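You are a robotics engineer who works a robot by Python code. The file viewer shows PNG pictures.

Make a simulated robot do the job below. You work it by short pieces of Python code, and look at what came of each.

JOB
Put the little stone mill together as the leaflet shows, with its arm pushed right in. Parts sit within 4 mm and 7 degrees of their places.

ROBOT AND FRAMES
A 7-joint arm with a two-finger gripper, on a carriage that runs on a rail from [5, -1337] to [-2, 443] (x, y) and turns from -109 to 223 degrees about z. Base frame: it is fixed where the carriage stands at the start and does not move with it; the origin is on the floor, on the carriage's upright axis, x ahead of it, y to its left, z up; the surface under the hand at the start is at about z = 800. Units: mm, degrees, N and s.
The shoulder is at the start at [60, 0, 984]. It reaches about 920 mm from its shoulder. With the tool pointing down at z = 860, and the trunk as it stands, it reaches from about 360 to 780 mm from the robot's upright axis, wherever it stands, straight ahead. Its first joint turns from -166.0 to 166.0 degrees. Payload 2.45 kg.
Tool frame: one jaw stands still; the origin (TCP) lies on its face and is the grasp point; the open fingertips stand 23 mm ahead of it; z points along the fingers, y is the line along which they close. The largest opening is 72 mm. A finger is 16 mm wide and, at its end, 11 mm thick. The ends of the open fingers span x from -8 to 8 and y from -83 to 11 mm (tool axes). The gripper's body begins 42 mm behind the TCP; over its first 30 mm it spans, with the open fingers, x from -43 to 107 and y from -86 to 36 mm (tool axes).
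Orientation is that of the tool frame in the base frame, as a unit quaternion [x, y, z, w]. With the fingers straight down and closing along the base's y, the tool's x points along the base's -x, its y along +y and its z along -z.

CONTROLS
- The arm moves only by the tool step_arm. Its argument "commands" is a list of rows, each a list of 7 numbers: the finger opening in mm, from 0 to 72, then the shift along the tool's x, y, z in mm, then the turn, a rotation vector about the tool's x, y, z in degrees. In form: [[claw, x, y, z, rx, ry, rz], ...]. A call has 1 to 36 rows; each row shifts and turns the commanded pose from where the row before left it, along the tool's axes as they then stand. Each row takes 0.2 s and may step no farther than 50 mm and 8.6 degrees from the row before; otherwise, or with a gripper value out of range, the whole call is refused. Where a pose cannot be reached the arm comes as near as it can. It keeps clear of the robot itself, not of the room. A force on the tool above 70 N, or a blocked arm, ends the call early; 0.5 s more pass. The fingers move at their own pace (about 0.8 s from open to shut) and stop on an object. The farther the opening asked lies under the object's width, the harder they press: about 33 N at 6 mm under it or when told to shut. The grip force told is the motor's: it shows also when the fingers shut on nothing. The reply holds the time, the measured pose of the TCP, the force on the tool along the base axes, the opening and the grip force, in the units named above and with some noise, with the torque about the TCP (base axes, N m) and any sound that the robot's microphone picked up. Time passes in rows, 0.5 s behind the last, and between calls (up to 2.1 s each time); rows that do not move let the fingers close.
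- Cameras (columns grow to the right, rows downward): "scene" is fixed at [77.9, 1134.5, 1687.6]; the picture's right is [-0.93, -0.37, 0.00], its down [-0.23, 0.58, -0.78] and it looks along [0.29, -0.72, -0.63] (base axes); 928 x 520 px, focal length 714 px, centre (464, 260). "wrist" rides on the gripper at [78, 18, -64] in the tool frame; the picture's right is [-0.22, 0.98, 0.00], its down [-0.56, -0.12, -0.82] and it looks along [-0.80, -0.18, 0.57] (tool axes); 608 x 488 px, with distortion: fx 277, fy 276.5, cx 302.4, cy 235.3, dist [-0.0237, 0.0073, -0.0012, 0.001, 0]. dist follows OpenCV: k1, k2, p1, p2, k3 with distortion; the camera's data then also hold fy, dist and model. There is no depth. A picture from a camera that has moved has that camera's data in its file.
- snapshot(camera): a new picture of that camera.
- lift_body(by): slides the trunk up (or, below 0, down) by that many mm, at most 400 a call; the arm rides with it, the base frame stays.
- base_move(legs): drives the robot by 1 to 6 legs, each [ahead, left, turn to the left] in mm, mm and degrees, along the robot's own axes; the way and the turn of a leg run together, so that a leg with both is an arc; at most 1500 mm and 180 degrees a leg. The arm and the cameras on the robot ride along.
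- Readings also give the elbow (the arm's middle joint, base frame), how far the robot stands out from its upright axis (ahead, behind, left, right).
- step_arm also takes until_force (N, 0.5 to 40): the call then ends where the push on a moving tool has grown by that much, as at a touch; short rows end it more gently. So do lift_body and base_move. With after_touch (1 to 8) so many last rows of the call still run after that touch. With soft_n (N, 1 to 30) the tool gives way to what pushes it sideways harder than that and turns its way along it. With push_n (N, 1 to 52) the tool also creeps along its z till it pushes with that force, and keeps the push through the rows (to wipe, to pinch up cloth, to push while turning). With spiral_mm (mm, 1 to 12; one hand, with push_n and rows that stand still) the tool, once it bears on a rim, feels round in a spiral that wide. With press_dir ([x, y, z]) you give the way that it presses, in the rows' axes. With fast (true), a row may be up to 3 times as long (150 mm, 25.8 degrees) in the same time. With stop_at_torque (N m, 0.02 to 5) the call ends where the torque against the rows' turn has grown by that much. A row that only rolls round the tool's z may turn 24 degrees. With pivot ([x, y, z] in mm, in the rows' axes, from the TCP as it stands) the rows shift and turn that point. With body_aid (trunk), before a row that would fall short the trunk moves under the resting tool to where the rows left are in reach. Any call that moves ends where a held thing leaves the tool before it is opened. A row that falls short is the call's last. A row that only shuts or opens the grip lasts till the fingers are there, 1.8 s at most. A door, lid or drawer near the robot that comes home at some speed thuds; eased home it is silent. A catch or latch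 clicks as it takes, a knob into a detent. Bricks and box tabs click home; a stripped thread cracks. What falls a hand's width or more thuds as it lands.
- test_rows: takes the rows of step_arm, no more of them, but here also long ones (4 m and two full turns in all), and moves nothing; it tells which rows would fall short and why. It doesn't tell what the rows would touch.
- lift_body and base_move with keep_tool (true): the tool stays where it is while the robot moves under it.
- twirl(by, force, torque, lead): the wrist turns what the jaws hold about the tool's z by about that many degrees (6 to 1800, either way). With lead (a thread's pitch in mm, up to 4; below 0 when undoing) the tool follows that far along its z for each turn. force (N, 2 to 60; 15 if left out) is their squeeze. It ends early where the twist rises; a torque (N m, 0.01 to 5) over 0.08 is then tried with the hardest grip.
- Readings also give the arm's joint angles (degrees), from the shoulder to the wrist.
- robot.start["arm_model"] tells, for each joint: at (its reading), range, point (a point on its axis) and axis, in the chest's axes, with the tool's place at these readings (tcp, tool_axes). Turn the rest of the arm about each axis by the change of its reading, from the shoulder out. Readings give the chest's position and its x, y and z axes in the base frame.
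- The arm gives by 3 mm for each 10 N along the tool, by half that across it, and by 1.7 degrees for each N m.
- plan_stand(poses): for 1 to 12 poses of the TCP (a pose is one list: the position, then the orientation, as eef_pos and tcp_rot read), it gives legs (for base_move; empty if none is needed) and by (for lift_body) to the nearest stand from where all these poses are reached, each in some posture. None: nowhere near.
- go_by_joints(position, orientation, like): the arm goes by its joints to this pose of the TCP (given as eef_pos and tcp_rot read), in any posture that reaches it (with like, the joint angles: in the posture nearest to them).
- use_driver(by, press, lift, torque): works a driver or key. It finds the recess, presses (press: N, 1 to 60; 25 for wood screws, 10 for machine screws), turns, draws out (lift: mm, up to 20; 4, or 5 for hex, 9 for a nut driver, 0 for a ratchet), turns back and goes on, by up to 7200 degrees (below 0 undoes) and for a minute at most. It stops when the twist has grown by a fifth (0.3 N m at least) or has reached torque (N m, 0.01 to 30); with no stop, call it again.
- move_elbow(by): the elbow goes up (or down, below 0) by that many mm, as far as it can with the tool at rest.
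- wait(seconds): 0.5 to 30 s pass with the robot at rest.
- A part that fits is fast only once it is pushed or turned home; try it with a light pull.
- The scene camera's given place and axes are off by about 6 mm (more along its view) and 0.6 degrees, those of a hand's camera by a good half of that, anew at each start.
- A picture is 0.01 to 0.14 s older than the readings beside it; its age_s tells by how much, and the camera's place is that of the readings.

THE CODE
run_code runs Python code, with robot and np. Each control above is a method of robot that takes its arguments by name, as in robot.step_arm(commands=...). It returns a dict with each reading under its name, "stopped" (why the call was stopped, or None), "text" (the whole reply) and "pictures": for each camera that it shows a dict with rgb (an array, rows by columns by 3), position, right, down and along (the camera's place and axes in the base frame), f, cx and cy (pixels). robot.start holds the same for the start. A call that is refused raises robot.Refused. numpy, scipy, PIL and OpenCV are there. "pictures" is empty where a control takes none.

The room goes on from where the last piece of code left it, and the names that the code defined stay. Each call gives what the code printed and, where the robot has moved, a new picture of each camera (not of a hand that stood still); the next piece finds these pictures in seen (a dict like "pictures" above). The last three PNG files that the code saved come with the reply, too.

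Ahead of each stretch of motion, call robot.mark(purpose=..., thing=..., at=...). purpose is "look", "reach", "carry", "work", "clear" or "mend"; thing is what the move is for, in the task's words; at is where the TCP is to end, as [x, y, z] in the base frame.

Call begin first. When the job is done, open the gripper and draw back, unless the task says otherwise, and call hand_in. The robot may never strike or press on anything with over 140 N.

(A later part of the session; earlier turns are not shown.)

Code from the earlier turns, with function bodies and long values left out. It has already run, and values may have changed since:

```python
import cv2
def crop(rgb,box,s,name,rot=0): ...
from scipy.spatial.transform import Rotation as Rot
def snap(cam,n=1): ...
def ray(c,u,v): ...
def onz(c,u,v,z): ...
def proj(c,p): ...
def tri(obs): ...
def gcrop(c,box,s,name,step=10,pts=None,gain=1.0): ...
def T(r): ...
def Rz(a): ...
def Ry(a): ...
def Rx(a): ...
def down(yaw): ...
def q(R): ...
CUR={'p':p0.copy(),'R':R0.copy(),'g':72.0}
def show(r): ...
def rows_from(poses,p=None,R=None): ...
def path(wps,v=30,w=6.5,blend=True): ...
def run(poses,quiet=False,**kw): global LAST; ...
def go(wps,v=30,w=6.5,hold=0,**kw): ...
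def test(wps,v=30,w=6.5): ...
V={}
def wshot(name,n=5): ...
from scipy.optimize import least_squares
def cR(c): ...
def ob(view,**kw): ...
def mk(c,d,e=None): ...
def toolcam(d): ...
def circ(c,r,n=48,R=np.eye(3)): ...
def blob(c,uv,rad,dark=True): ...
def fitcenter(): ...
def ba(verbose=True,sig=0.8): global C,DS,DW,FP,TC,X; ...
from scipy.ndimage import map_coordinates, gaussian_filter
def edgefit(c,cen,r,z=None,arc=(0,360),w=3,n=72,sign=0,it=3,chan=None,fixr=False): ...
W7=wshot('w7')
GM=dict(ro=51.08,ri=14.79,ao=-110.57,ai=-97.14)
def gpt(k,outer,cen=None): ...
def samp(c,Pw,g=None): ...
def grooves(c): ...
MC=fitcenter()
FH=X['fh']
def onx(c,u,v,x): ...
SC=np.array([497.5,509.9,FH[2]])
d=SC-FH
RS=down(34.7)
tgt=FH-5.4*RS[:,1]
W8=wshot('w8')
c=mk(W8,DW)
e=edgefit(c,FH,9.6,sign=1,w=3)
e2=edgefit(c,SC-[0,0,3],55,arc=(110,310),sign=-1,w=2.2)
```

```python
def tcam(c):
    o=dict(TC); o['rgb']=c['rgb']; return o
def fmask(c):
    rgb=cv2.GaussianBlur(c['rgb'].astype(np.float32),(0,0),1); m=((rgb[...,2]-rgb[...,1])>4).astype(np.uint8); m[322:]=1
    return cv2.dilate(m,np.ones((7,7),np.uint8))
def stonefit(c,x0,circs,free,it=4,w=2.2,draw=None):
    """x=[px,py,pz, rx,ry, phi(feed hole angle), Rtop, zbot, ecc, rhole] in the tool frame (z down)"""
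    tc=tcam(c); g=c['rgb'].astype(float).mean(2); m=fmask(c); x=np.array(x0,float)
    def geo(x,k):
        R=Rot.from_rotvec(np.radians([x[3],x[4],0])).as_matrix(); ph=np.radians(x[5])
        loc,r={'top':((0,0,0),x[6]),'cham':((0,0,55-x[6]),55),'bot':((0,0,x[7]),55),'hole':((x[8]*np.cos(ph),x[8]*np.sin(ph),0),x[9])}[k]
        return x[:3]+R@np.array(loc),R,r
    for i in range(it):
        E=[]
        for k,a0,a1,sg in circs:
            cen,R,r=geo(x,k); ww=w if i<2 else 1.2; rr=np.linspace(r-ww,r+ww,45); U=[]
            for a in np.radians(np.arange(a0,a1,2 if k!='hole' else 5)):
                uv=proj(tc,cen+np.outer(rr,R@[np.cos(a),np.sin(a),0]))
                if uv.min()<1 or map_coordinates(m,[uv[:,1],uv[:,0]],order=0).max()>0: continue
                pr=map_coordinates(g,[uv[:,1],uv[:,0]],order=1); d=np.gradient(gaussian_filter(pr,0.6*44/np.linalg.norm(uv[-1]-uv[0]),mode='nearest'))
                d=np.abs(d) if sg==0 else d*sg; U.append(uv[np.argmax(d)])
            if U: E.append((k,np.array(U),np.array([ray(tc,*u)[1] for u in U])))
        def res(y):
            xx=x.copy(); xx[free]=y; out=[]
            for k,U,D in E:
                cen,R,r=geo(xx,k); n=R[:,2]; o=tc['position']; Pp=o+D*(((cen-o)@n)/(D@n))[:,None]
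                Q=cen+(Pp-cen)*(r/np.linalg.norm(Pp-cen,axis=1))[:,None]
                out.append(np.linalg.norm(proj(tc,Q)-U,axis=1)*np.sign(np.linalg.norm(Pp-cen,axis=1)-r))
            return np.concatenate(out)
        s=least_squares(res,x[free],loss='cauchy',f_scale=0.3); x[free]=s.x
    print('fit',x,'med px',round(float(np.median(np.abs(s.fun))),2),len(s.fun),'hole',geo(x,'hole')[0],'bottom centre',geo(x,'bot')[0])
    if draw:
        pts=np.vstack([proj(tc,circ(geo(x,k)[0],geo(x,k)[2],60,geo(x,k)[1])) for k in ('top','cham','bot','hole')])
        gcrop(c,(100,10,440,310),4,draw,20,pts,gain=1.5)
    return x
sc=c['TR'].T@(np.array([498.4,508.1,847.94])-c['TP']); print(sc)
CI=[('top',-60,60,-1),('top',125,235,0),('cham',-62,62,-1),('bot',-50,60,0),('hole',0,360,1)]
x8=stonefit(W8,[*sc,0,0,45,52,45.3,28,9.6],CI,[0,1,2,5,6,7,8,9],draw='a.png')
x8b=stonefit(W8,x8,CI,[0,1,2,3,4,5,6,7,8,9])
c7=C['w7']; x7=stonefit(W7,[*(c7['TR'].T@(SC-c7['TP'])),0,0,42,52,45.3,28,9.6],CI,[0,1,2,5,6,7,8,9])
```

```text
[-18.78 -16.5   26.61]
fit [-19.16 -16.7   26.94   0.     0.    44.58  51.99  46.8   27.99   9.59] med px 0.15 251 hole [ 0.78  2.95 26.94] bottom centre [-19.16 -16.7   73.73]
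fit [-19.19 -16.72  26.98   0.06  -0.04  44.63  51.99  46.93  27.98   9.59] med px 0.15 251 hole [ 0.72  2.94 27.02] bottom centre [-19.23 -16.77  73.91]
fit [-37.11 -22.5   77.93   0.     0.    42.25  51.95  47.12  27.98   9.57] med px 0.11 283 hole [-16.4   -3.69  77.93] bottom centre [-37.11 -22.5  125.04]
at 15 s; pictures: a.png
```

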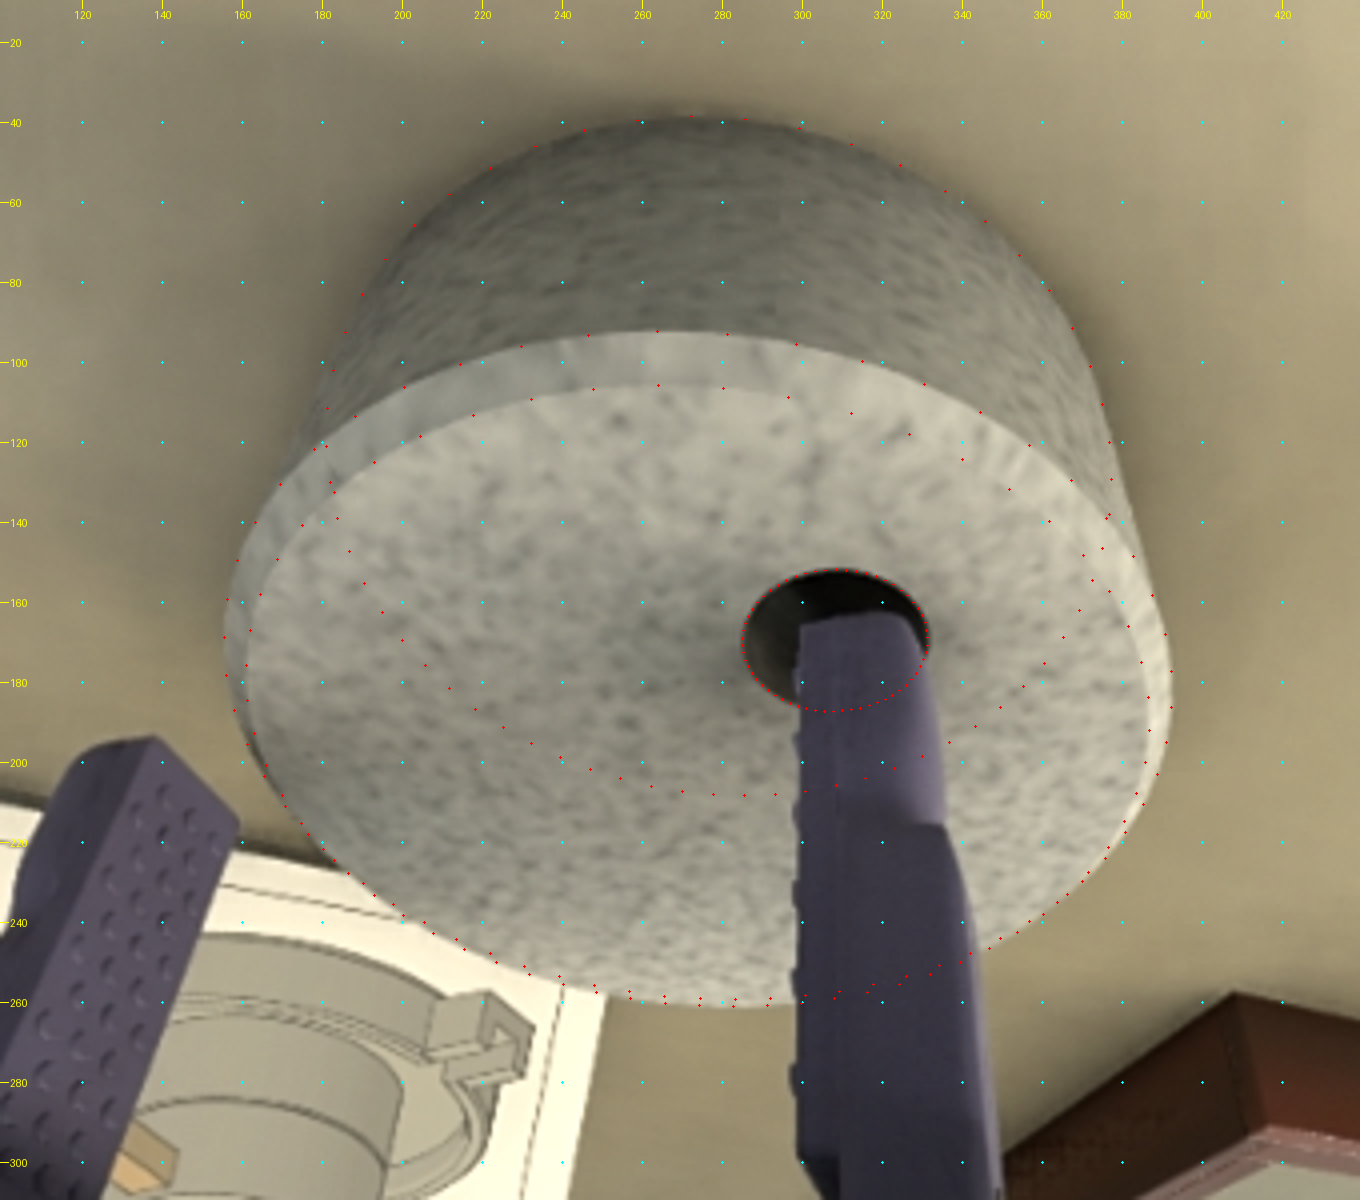

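```python
CUR['p']=FH-RS@np.array([0.76,2.95,26.96])
r=go([(CUR['p']+RS@np.array([0.76,-2.5,2.3]),RS,72)],v=10)
W9=wshot('w9')
x0=x8.copy(); x0[:3]-=[0.76,-2.5,2.3]; x0[6:]=[52,47,28,9.6]
x9=stonefit(W9,x0,CI,[0,1,2,5])
gcrop(W9,(250,120,370,230),9,'a.png',10,gain=1.6)
```

```text
{'time': 15.6, 'eef_pos': [473.3, 508.4, 874.1], 'tcp_rot': [-0.297, 0.955, 0.0, -0.002], 'contact_force': [0.5, 0.8, -1.1], 'moment': [-0.01, 0.01, 0.0], 'opening': 70.3, 'finger_force': 0.0, 'joint angles': [-31.8, 38.7, 7.6, 101.5, -19.4, 46.9, -3.5], 'stopped': None}
{"joints allow a turn about the tool's z of": [300.0, -200.0]}
fit [-20.14 -12.9   24.51   0.     0.    44.71  52.    47.    28.     9.6 ] med px 0.16 242 hole [-0.24  6.8  24.51] bottom centre [-20.14 -12.9   71.51]
at 16 s; pictures: scene, wrist, a.png
```

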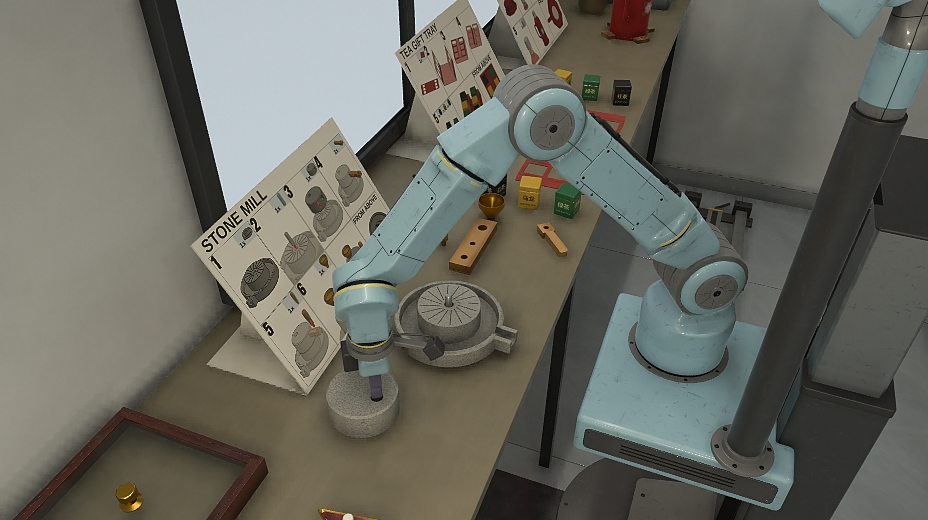

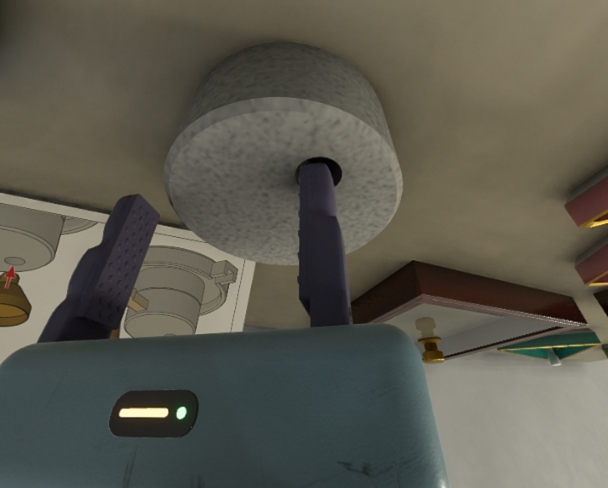

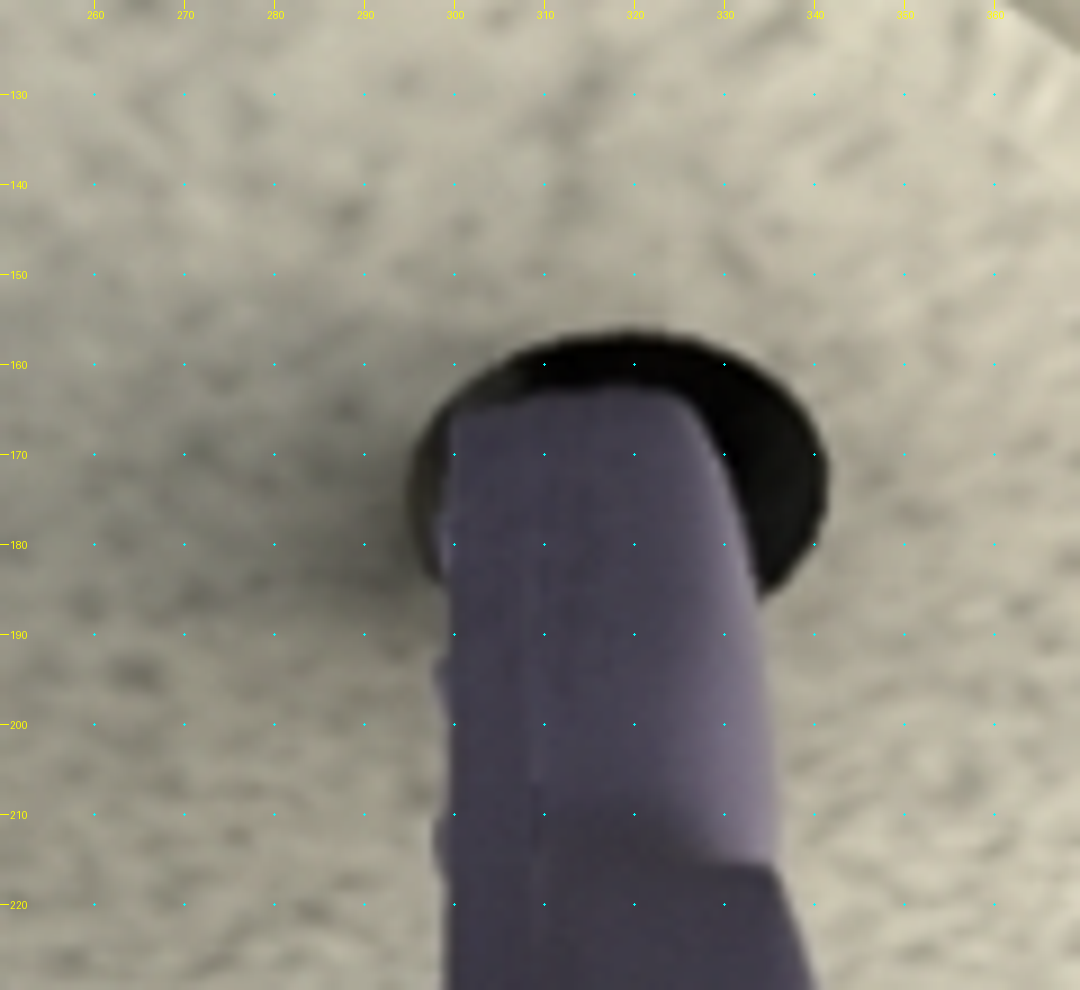

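```python
CUR['p']=FH-RS@np.array([-0.24,6.8,24.5])
a=CUR['p']+RS@np.array([-0.2,2.1,0.2])
ps=[(a,RS,72)]+[(a+[0,0,-z],RS,72) for z in (2,4.5,8,12,16,20,23,25)]
r=run(ps,until_force=6)
W10=wshot('w10'); c=mk(W10,DW); print(c['TP'])
x0=x9.copy(); x0[:3]=[-19.9,-15,c['TP'][2]-FH[2]]
x10=stonefit(W10,x0,CI,[0,1,2,5],draw='b.png')
gcrop(W10,(250,140,370,260),9,'a.png',10,gain=1.6)
```

```text
{'time': 17.0, 'eef_pos': [472.8, 510.7, 870.8], 'tcp_rot': [-0.296, 0.955, 0.001, -0.001], 'contact_force': [-0.4, -0.8, 0.3], 'moment': [0.01, 0.0, -0.01], 'opening': 70.3, 'finger_force': 0.0, 'joint angles': [-31.9, 38.9, 7.6, 101.4, -19.4, 46.8, -3.3], 'stopped': "stopped in row 4: the force on the tool changed by as much as was asked; the commanded pose now lies on the row's line, as far along as the tool got"}
{"joints allow a turn about the tool's z of": [300.0, -200.0], 'stopped in row 4': "the force on the tool changed by as much as was asked; the commanded pose now lies on the row's line, as far along as the tool got"}
[474.02 509.65 871.3 ]
fit [-19.72 -13.97  23.29   0.     0.    44.77  52.    47.    28.     9.6 ] med px 0.16 227 hole [ 0.16  5.75 23.29] bottom centre [-19.72 -13.97  70.29]
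at 17 s; pictures: scene, wrist, b.png, a.png
```

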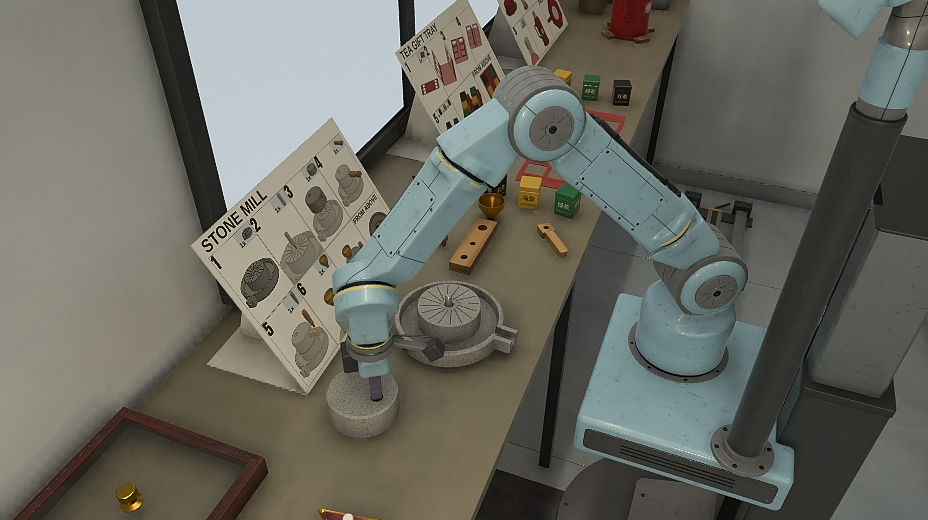

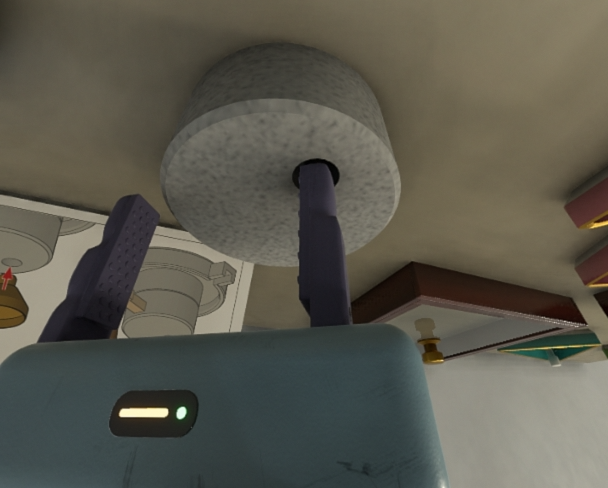

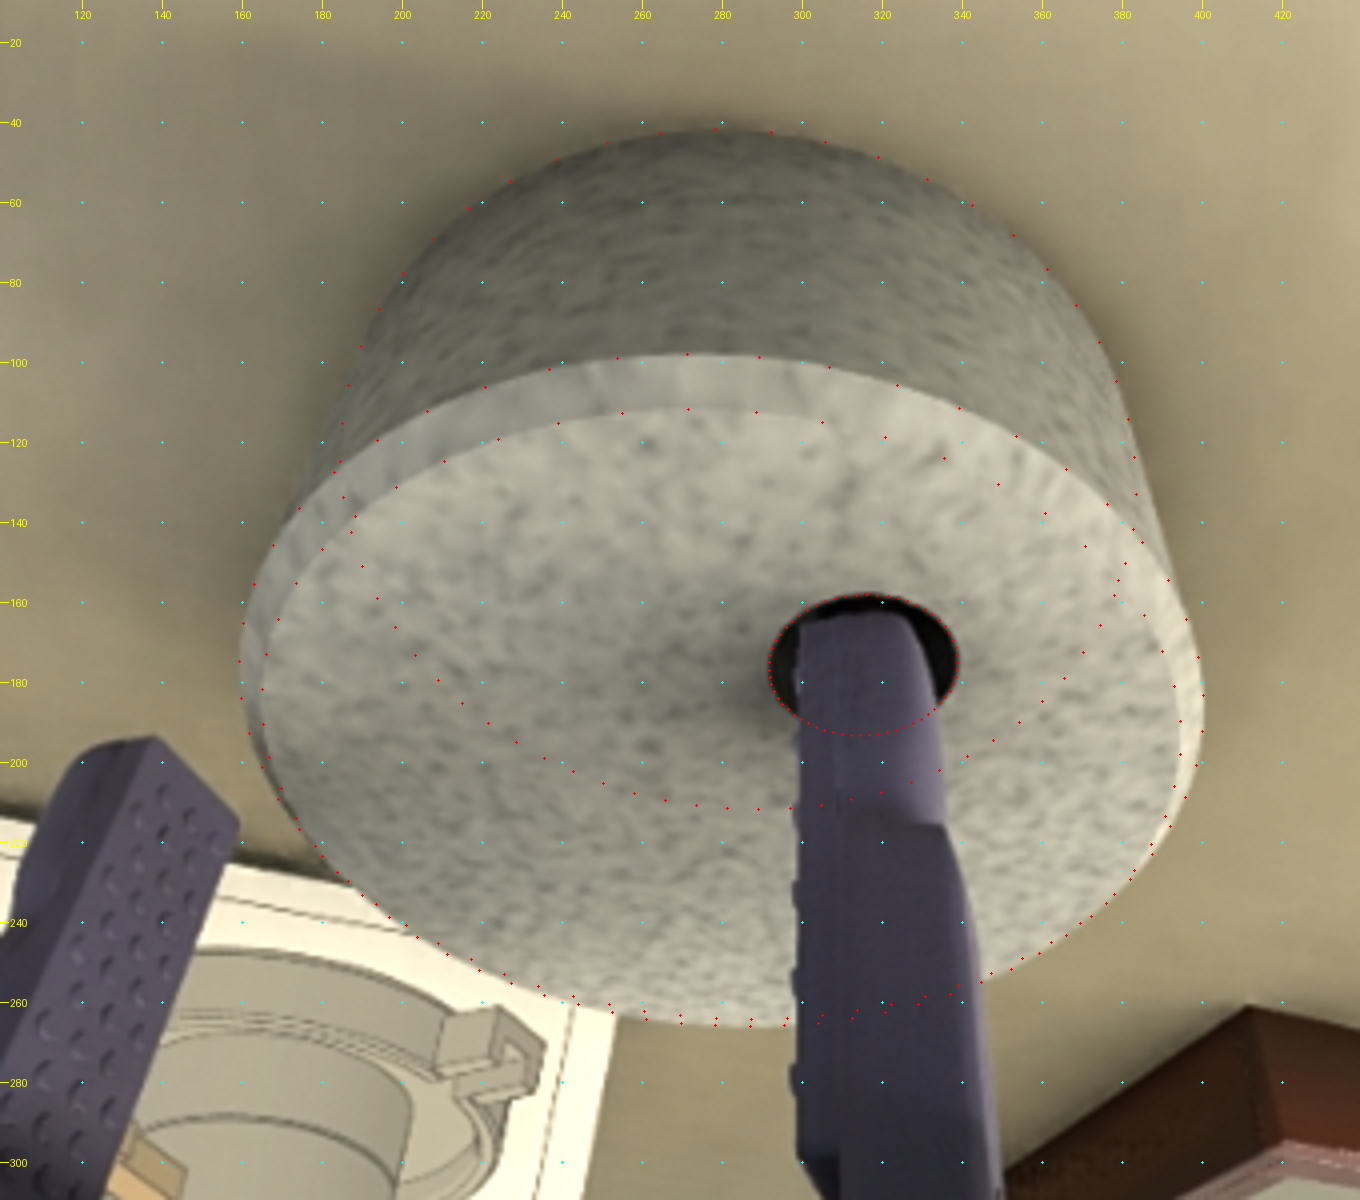

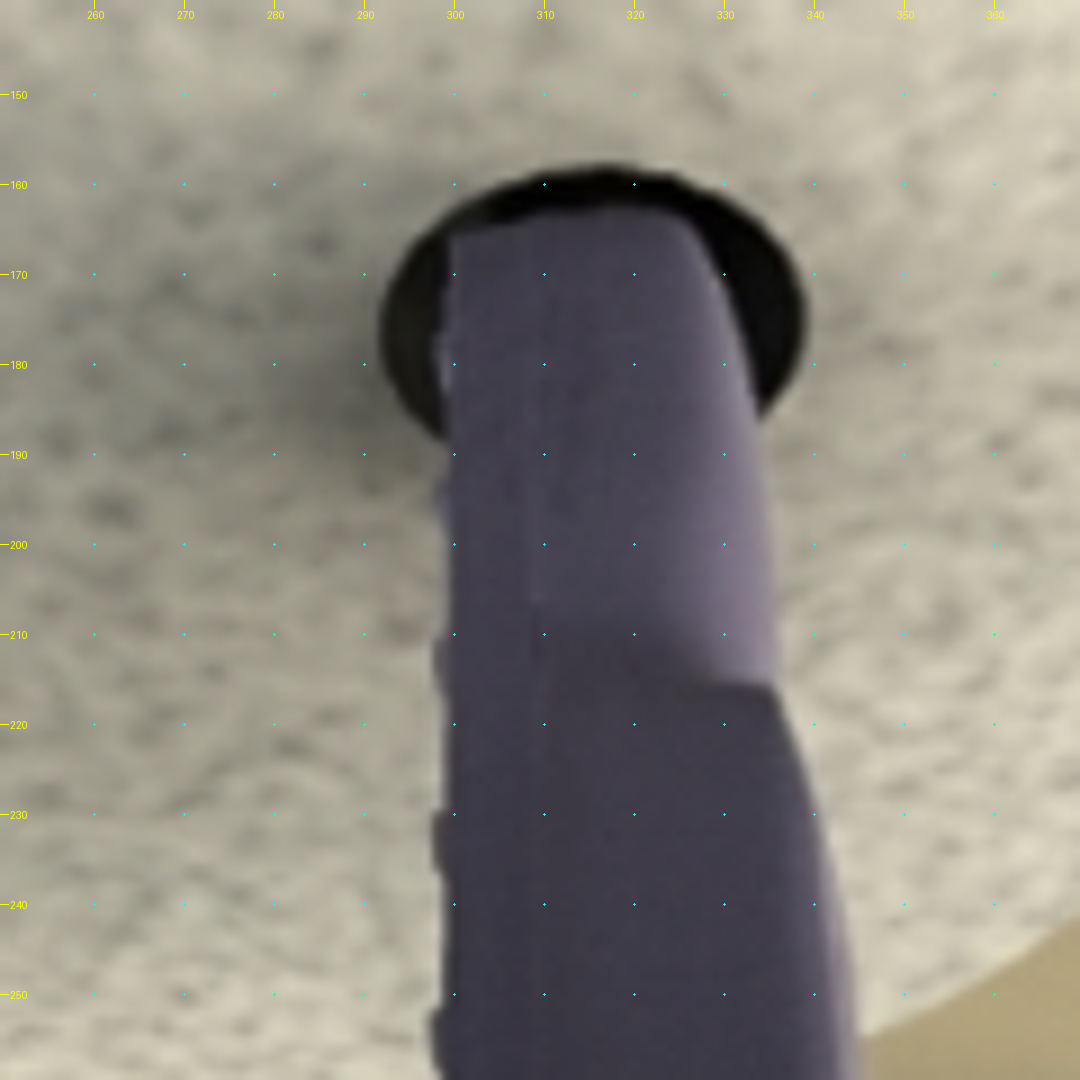

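```python
CUR['R']=RS; CUR['p']=FH-RS@np.array([0.16,5.75,23.29])
a=CUR['p']+RS@np.array([0.1,1.3,-0.3])
ps=[(a,RS,72),(a+[0,0,-0.3],RS,72)]+[(a+[0,0,-z],RS,72) for z in (2,4.5,8,12,16,20,24)]
r=run(ps,until_force=7)
W11=wshot('w11'); c=mk(W11,DW); print(c['TP'])
x0=x10.copy(); x0[:3]=[-19.9,-15,c['TP'][2]-FH[2]]
x11=stonefit(W11,x0,CI,[0,1,2,5],draw='b.png')
gcrop(W11,(250,140,370,260),9,'a.png',10,gain=1.6)
```

```text
{'time': 19.3, 'eef_pos': [472.4, 511.3, 846.9], 'tcp_rot': [-0.296, 0.955, 0.001, -0.001], 'contact_force': [-0.1, -0.6, 0.3], 'moment': [0.01, 0.04, 0.0], 'opening': 70.3, 'finger_force': 0.1, 'joint angles': [-32.4, 41.4, 7.2, 102.0, -18.9, 43.3, -1.7], 'stopped': None}
{"joints allow a turn about the tool's z of": [300.0, -200.0]}
[472.27 510.77 846.76]
fit [-19.63 -15.56  -1.77   0.     0.    44.77  52.    47.    28.     9.6 ] med px 0.17 218 hole [ 0.25  4.16 -1.77] bottom centre [-19.63 -15.56  45.23]
at 19 s; pictures: scene, wrist, b.png, a.png
```

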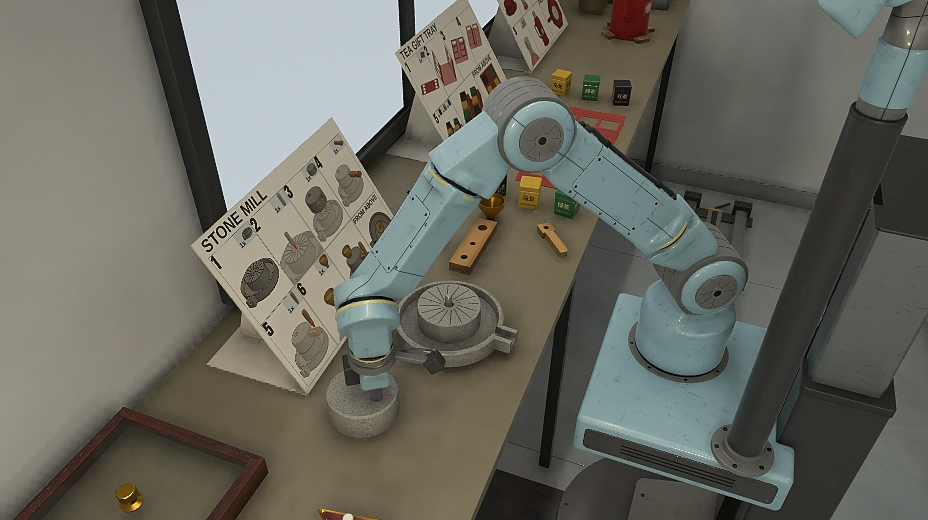

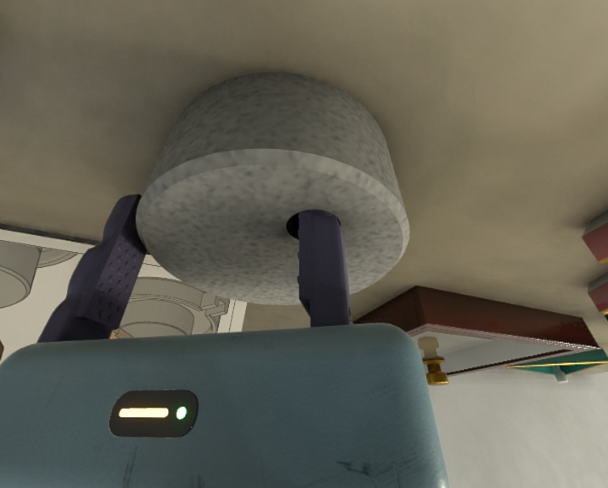

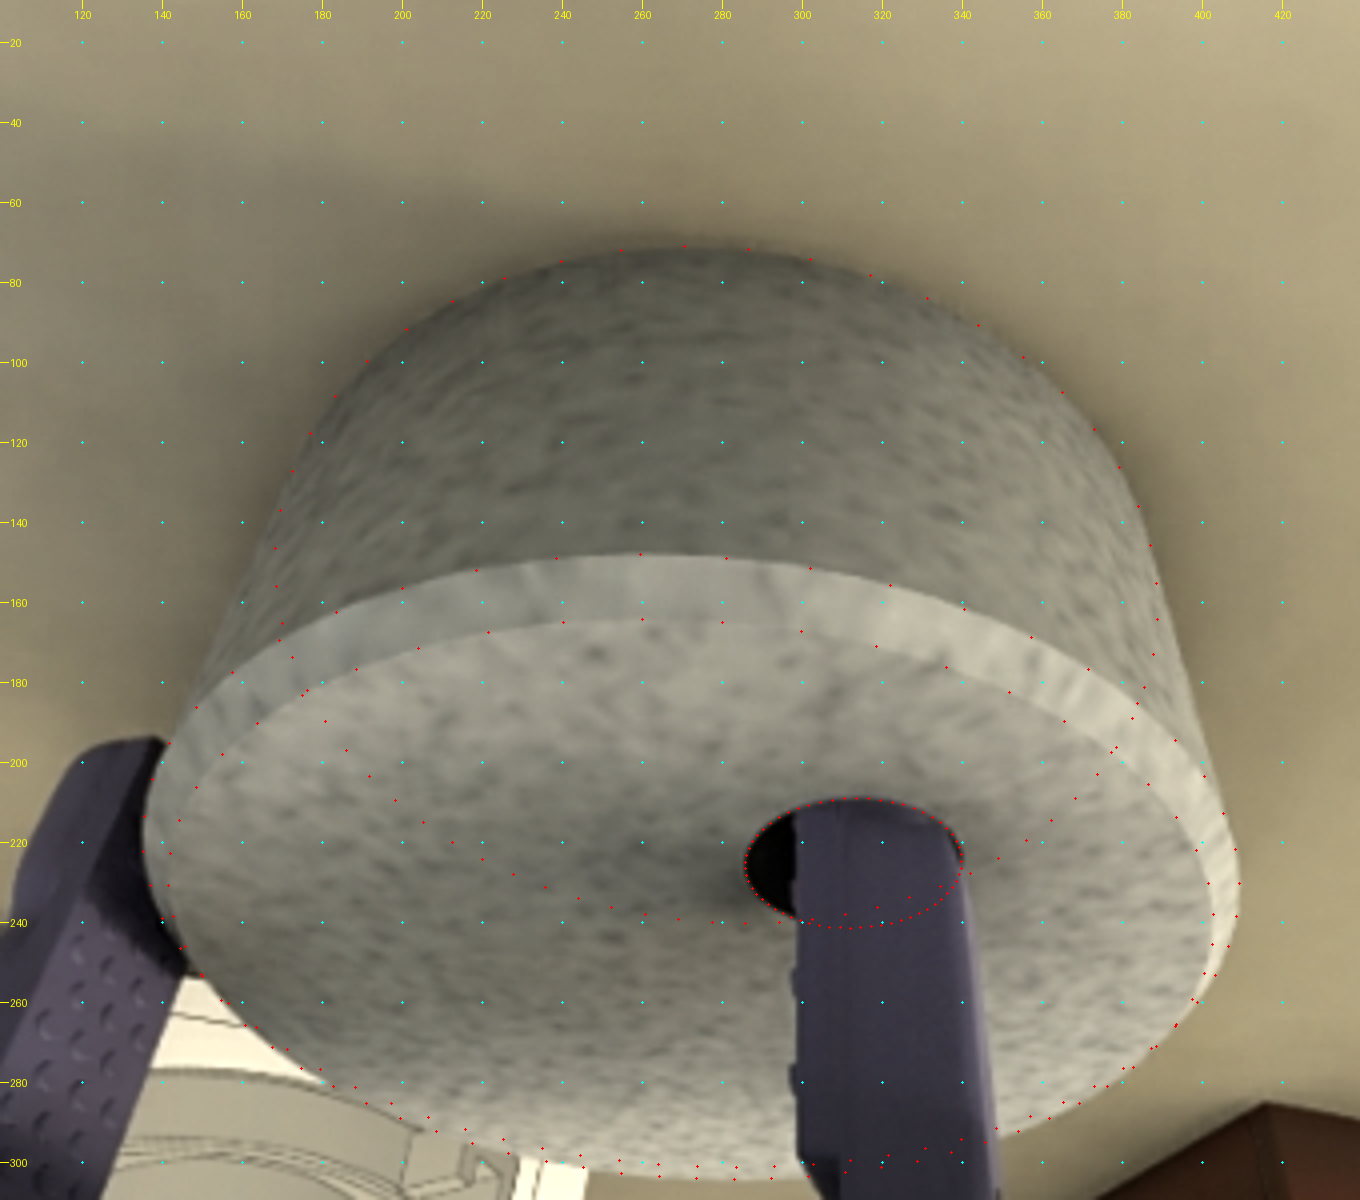

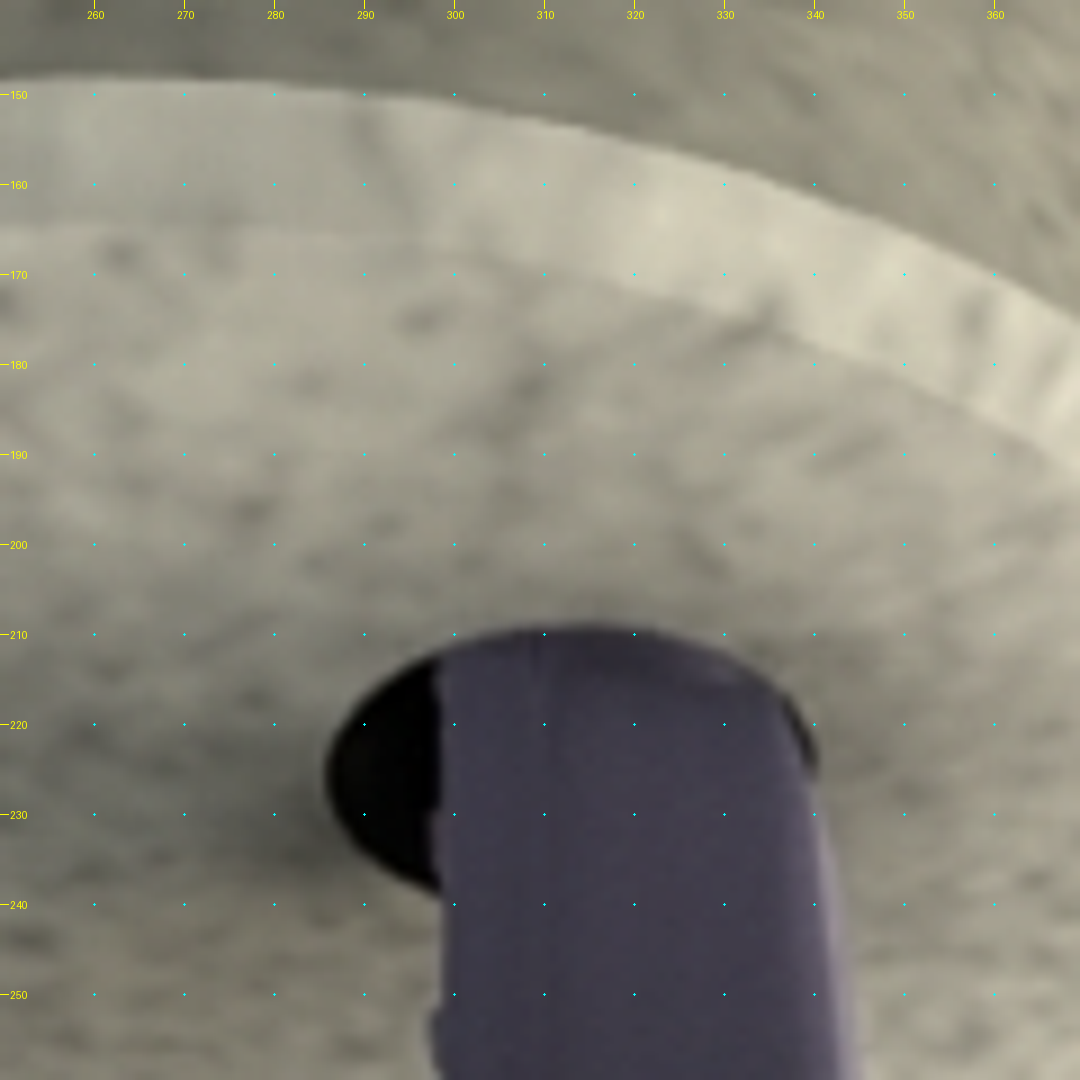

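```python
CUR['p']=FH-RS@np.array([0.25,4.16,-1.77])
r=run([(CUR['p'],RS,0)])
robot.mark(purpose='carry',thing='upper stone',at=[439,319,909])
a=CUR['p'].copy()
r=run([(a+[0,0,z],RS,0) for z in (2,5,9,13,15)])
W12=wshot('w12'); c=mk(W12,DW); print(c['TP'],CUR['p'],Rot.from_matrix(RS.T@c['TR']).as_rotvec(degrees=True))
x0=x11.copy(); x0[1]+=1.2
x12=stonefit(W12,x0,CI,[0,1,2,3,4,5],draw='b.png',w=2.5,it=5)
```

```text
{'time': 20.2, 'eef_pos': [472.4, 509.8, 845.8], 'tcp_rot': [-0.298, 0.955, 0.0, 0.0], 'contact_force': [0.7, -3.0, 0.3], 'moment': [0.04, 0.01, -0.04], 'opening': 67.4, 'finger_force': 32.3, 'joint angles': [-32.3, 41.4, 7.2, 102.0, -19.0, 43.2, -1.8], 'stopped': None}
{'mean force': [0.63, -2.46, 0.25], "joints allow a turn about the tool's z of": [300.0, -200.0]}
{'time': 21.8, 'eef_pos': [472.5, 511.2, 860.2], 'tcp_rot': [-0.299, 0.954, 0.002, -0.001], 'contact_force': [0.7, -0.5, -12.2], 'moment': [0.01, 0.26, -0.01], 'opening': 67.4, 'finger_force': 32.3, 'joint angles': [-32.0, 39.8, 7.6, 101.7, -19.1, 45.2, -2.8], 'stopped': None}
{"joints allow a turn about the tool's z of": [300.0, -200.0]}
[472.59 511.04 862.15] [472.54 511.61 861.17] [-0.19  0.07 -0.  ]
fit [-19.83 -13.85  -1.82   0.01  -0.01  44.74  52.    47.    28.     9.6 ] med px 0.16 210 hole [ 0.06  5.86 -1.81] bottom centre [-19.83 -13.86  45.18]
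at 22 s; pictures: scene, wrist, b.png
```

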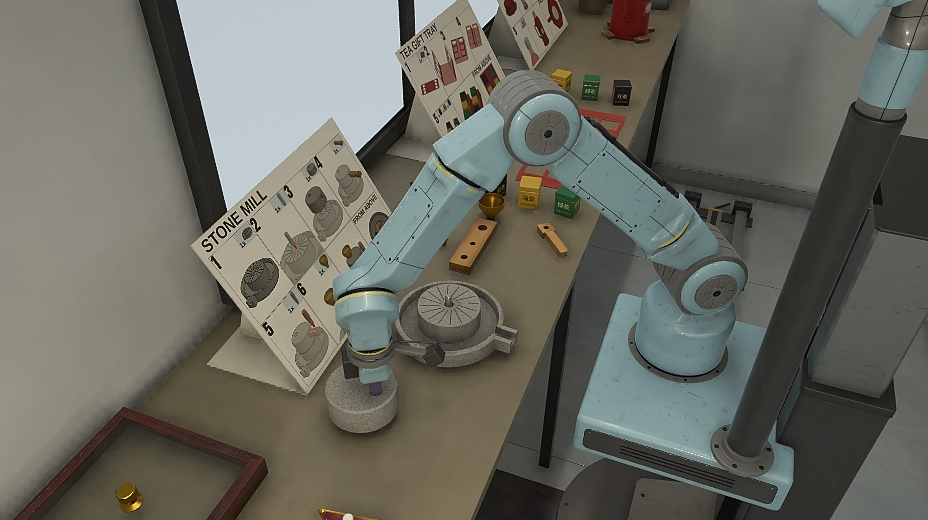

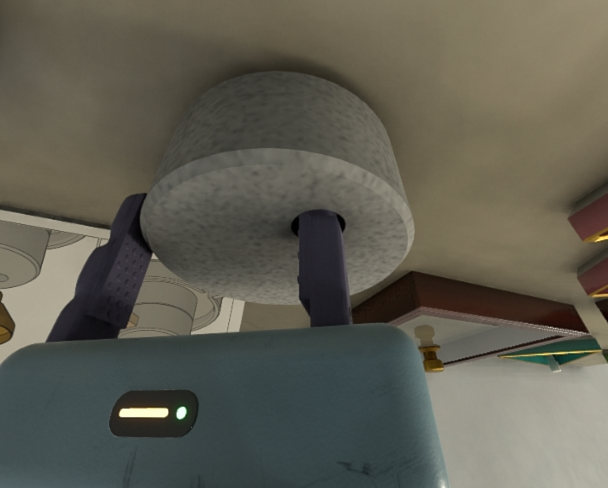

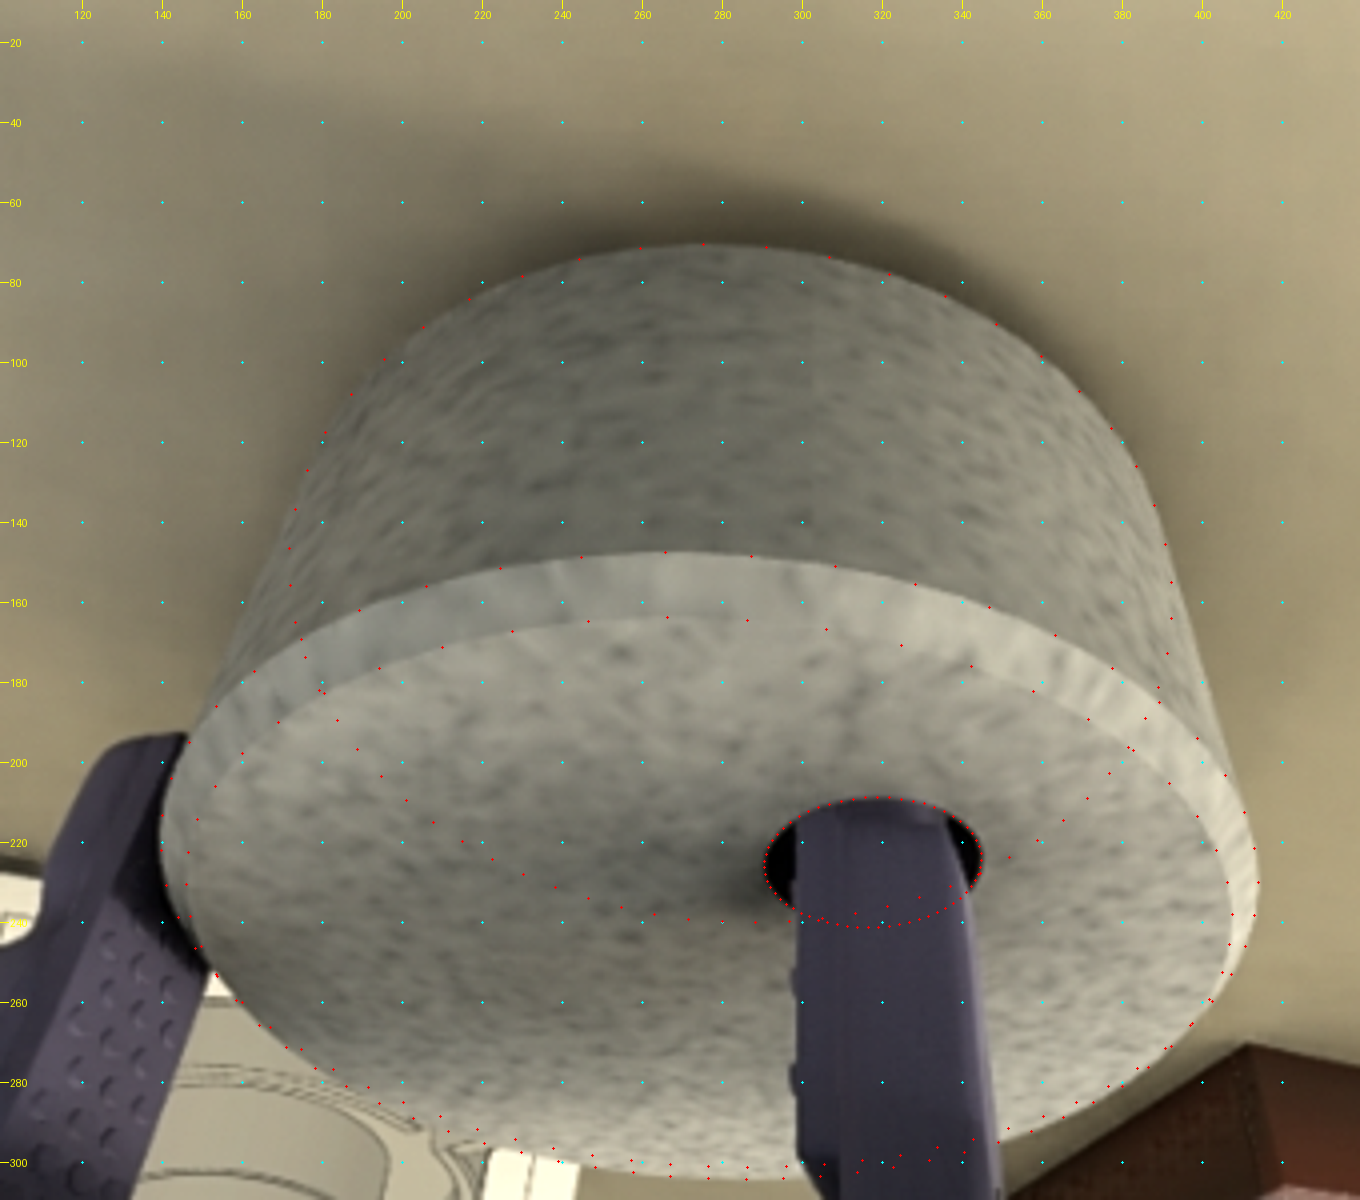

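```python
SO=np.array([-19.83,-13.86,0])
def sp(x,y,z,yaw): R=down(yaw); return (np.array([x,y,z])-R@SO,R,0)
wp=[sp(492,490,905,22),sp(468,400,946,-14),sp(446,310,946,-44),sp(MC[0],MC[1],935,-48.3)]
test(wp,v=24,w=6.5)
r=go(wp,v=24,w=6.5)
W13=wshot('w13'); c=mk(W13,DW); print(c['TP'],CUR['p'],Rot.from_matrix(CUR['R'].T@c['TR']).as_rotvec(degrees=True))
x13=stonefit(W13,x12,CI,[0,1,2,3,4,5])
pts=proj(c,np.vstack([circ(MC-[0,0,1],55,72),circ([MC[0],MC[1],834],95,72),list(X.values())]))
gcrop(W13,(0,0,608,330),2.4,'a.png',20,pts,gain=1.5)
S13=snap('scene',4); gcrop(S13,(380,200,540,380),6,'b.png',10)
```

```text
every row is in reach
{'time': 25.1, 'eef_pos': [438.1, 314.8, 936.4], 'tcp_rot': [0.407, 0.913, 0.003, 0.001], 'contact_force': [0.0, -0.3, -11.0], 'moment': [0.27, 0.06, 0.0], 'opening': 66.8, 'finger_force': 32.2, 'joint angles': [-29.6, 20.1, -14.5, 123.5, -2.6, 42.9, 46.0], 'stopped': None}
{"joints allow a turn about the tool's z of": [250.0, -270.0]}
[439.32 316.62 935.81] [439.17 318.2  935.  ] [-0.36  0.13 -0.38]
fit [-19.85 -13.82  -1.81   0.03   0.07  44.78  52.    47.    28.     9.6 ] med px 0.18 201 hole [ 0.03  5.9  -1.82] bottom centre [-19.79 -13.84  45.19]
at 25 s; pictures: scene, wrist, a.png, b.png
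```

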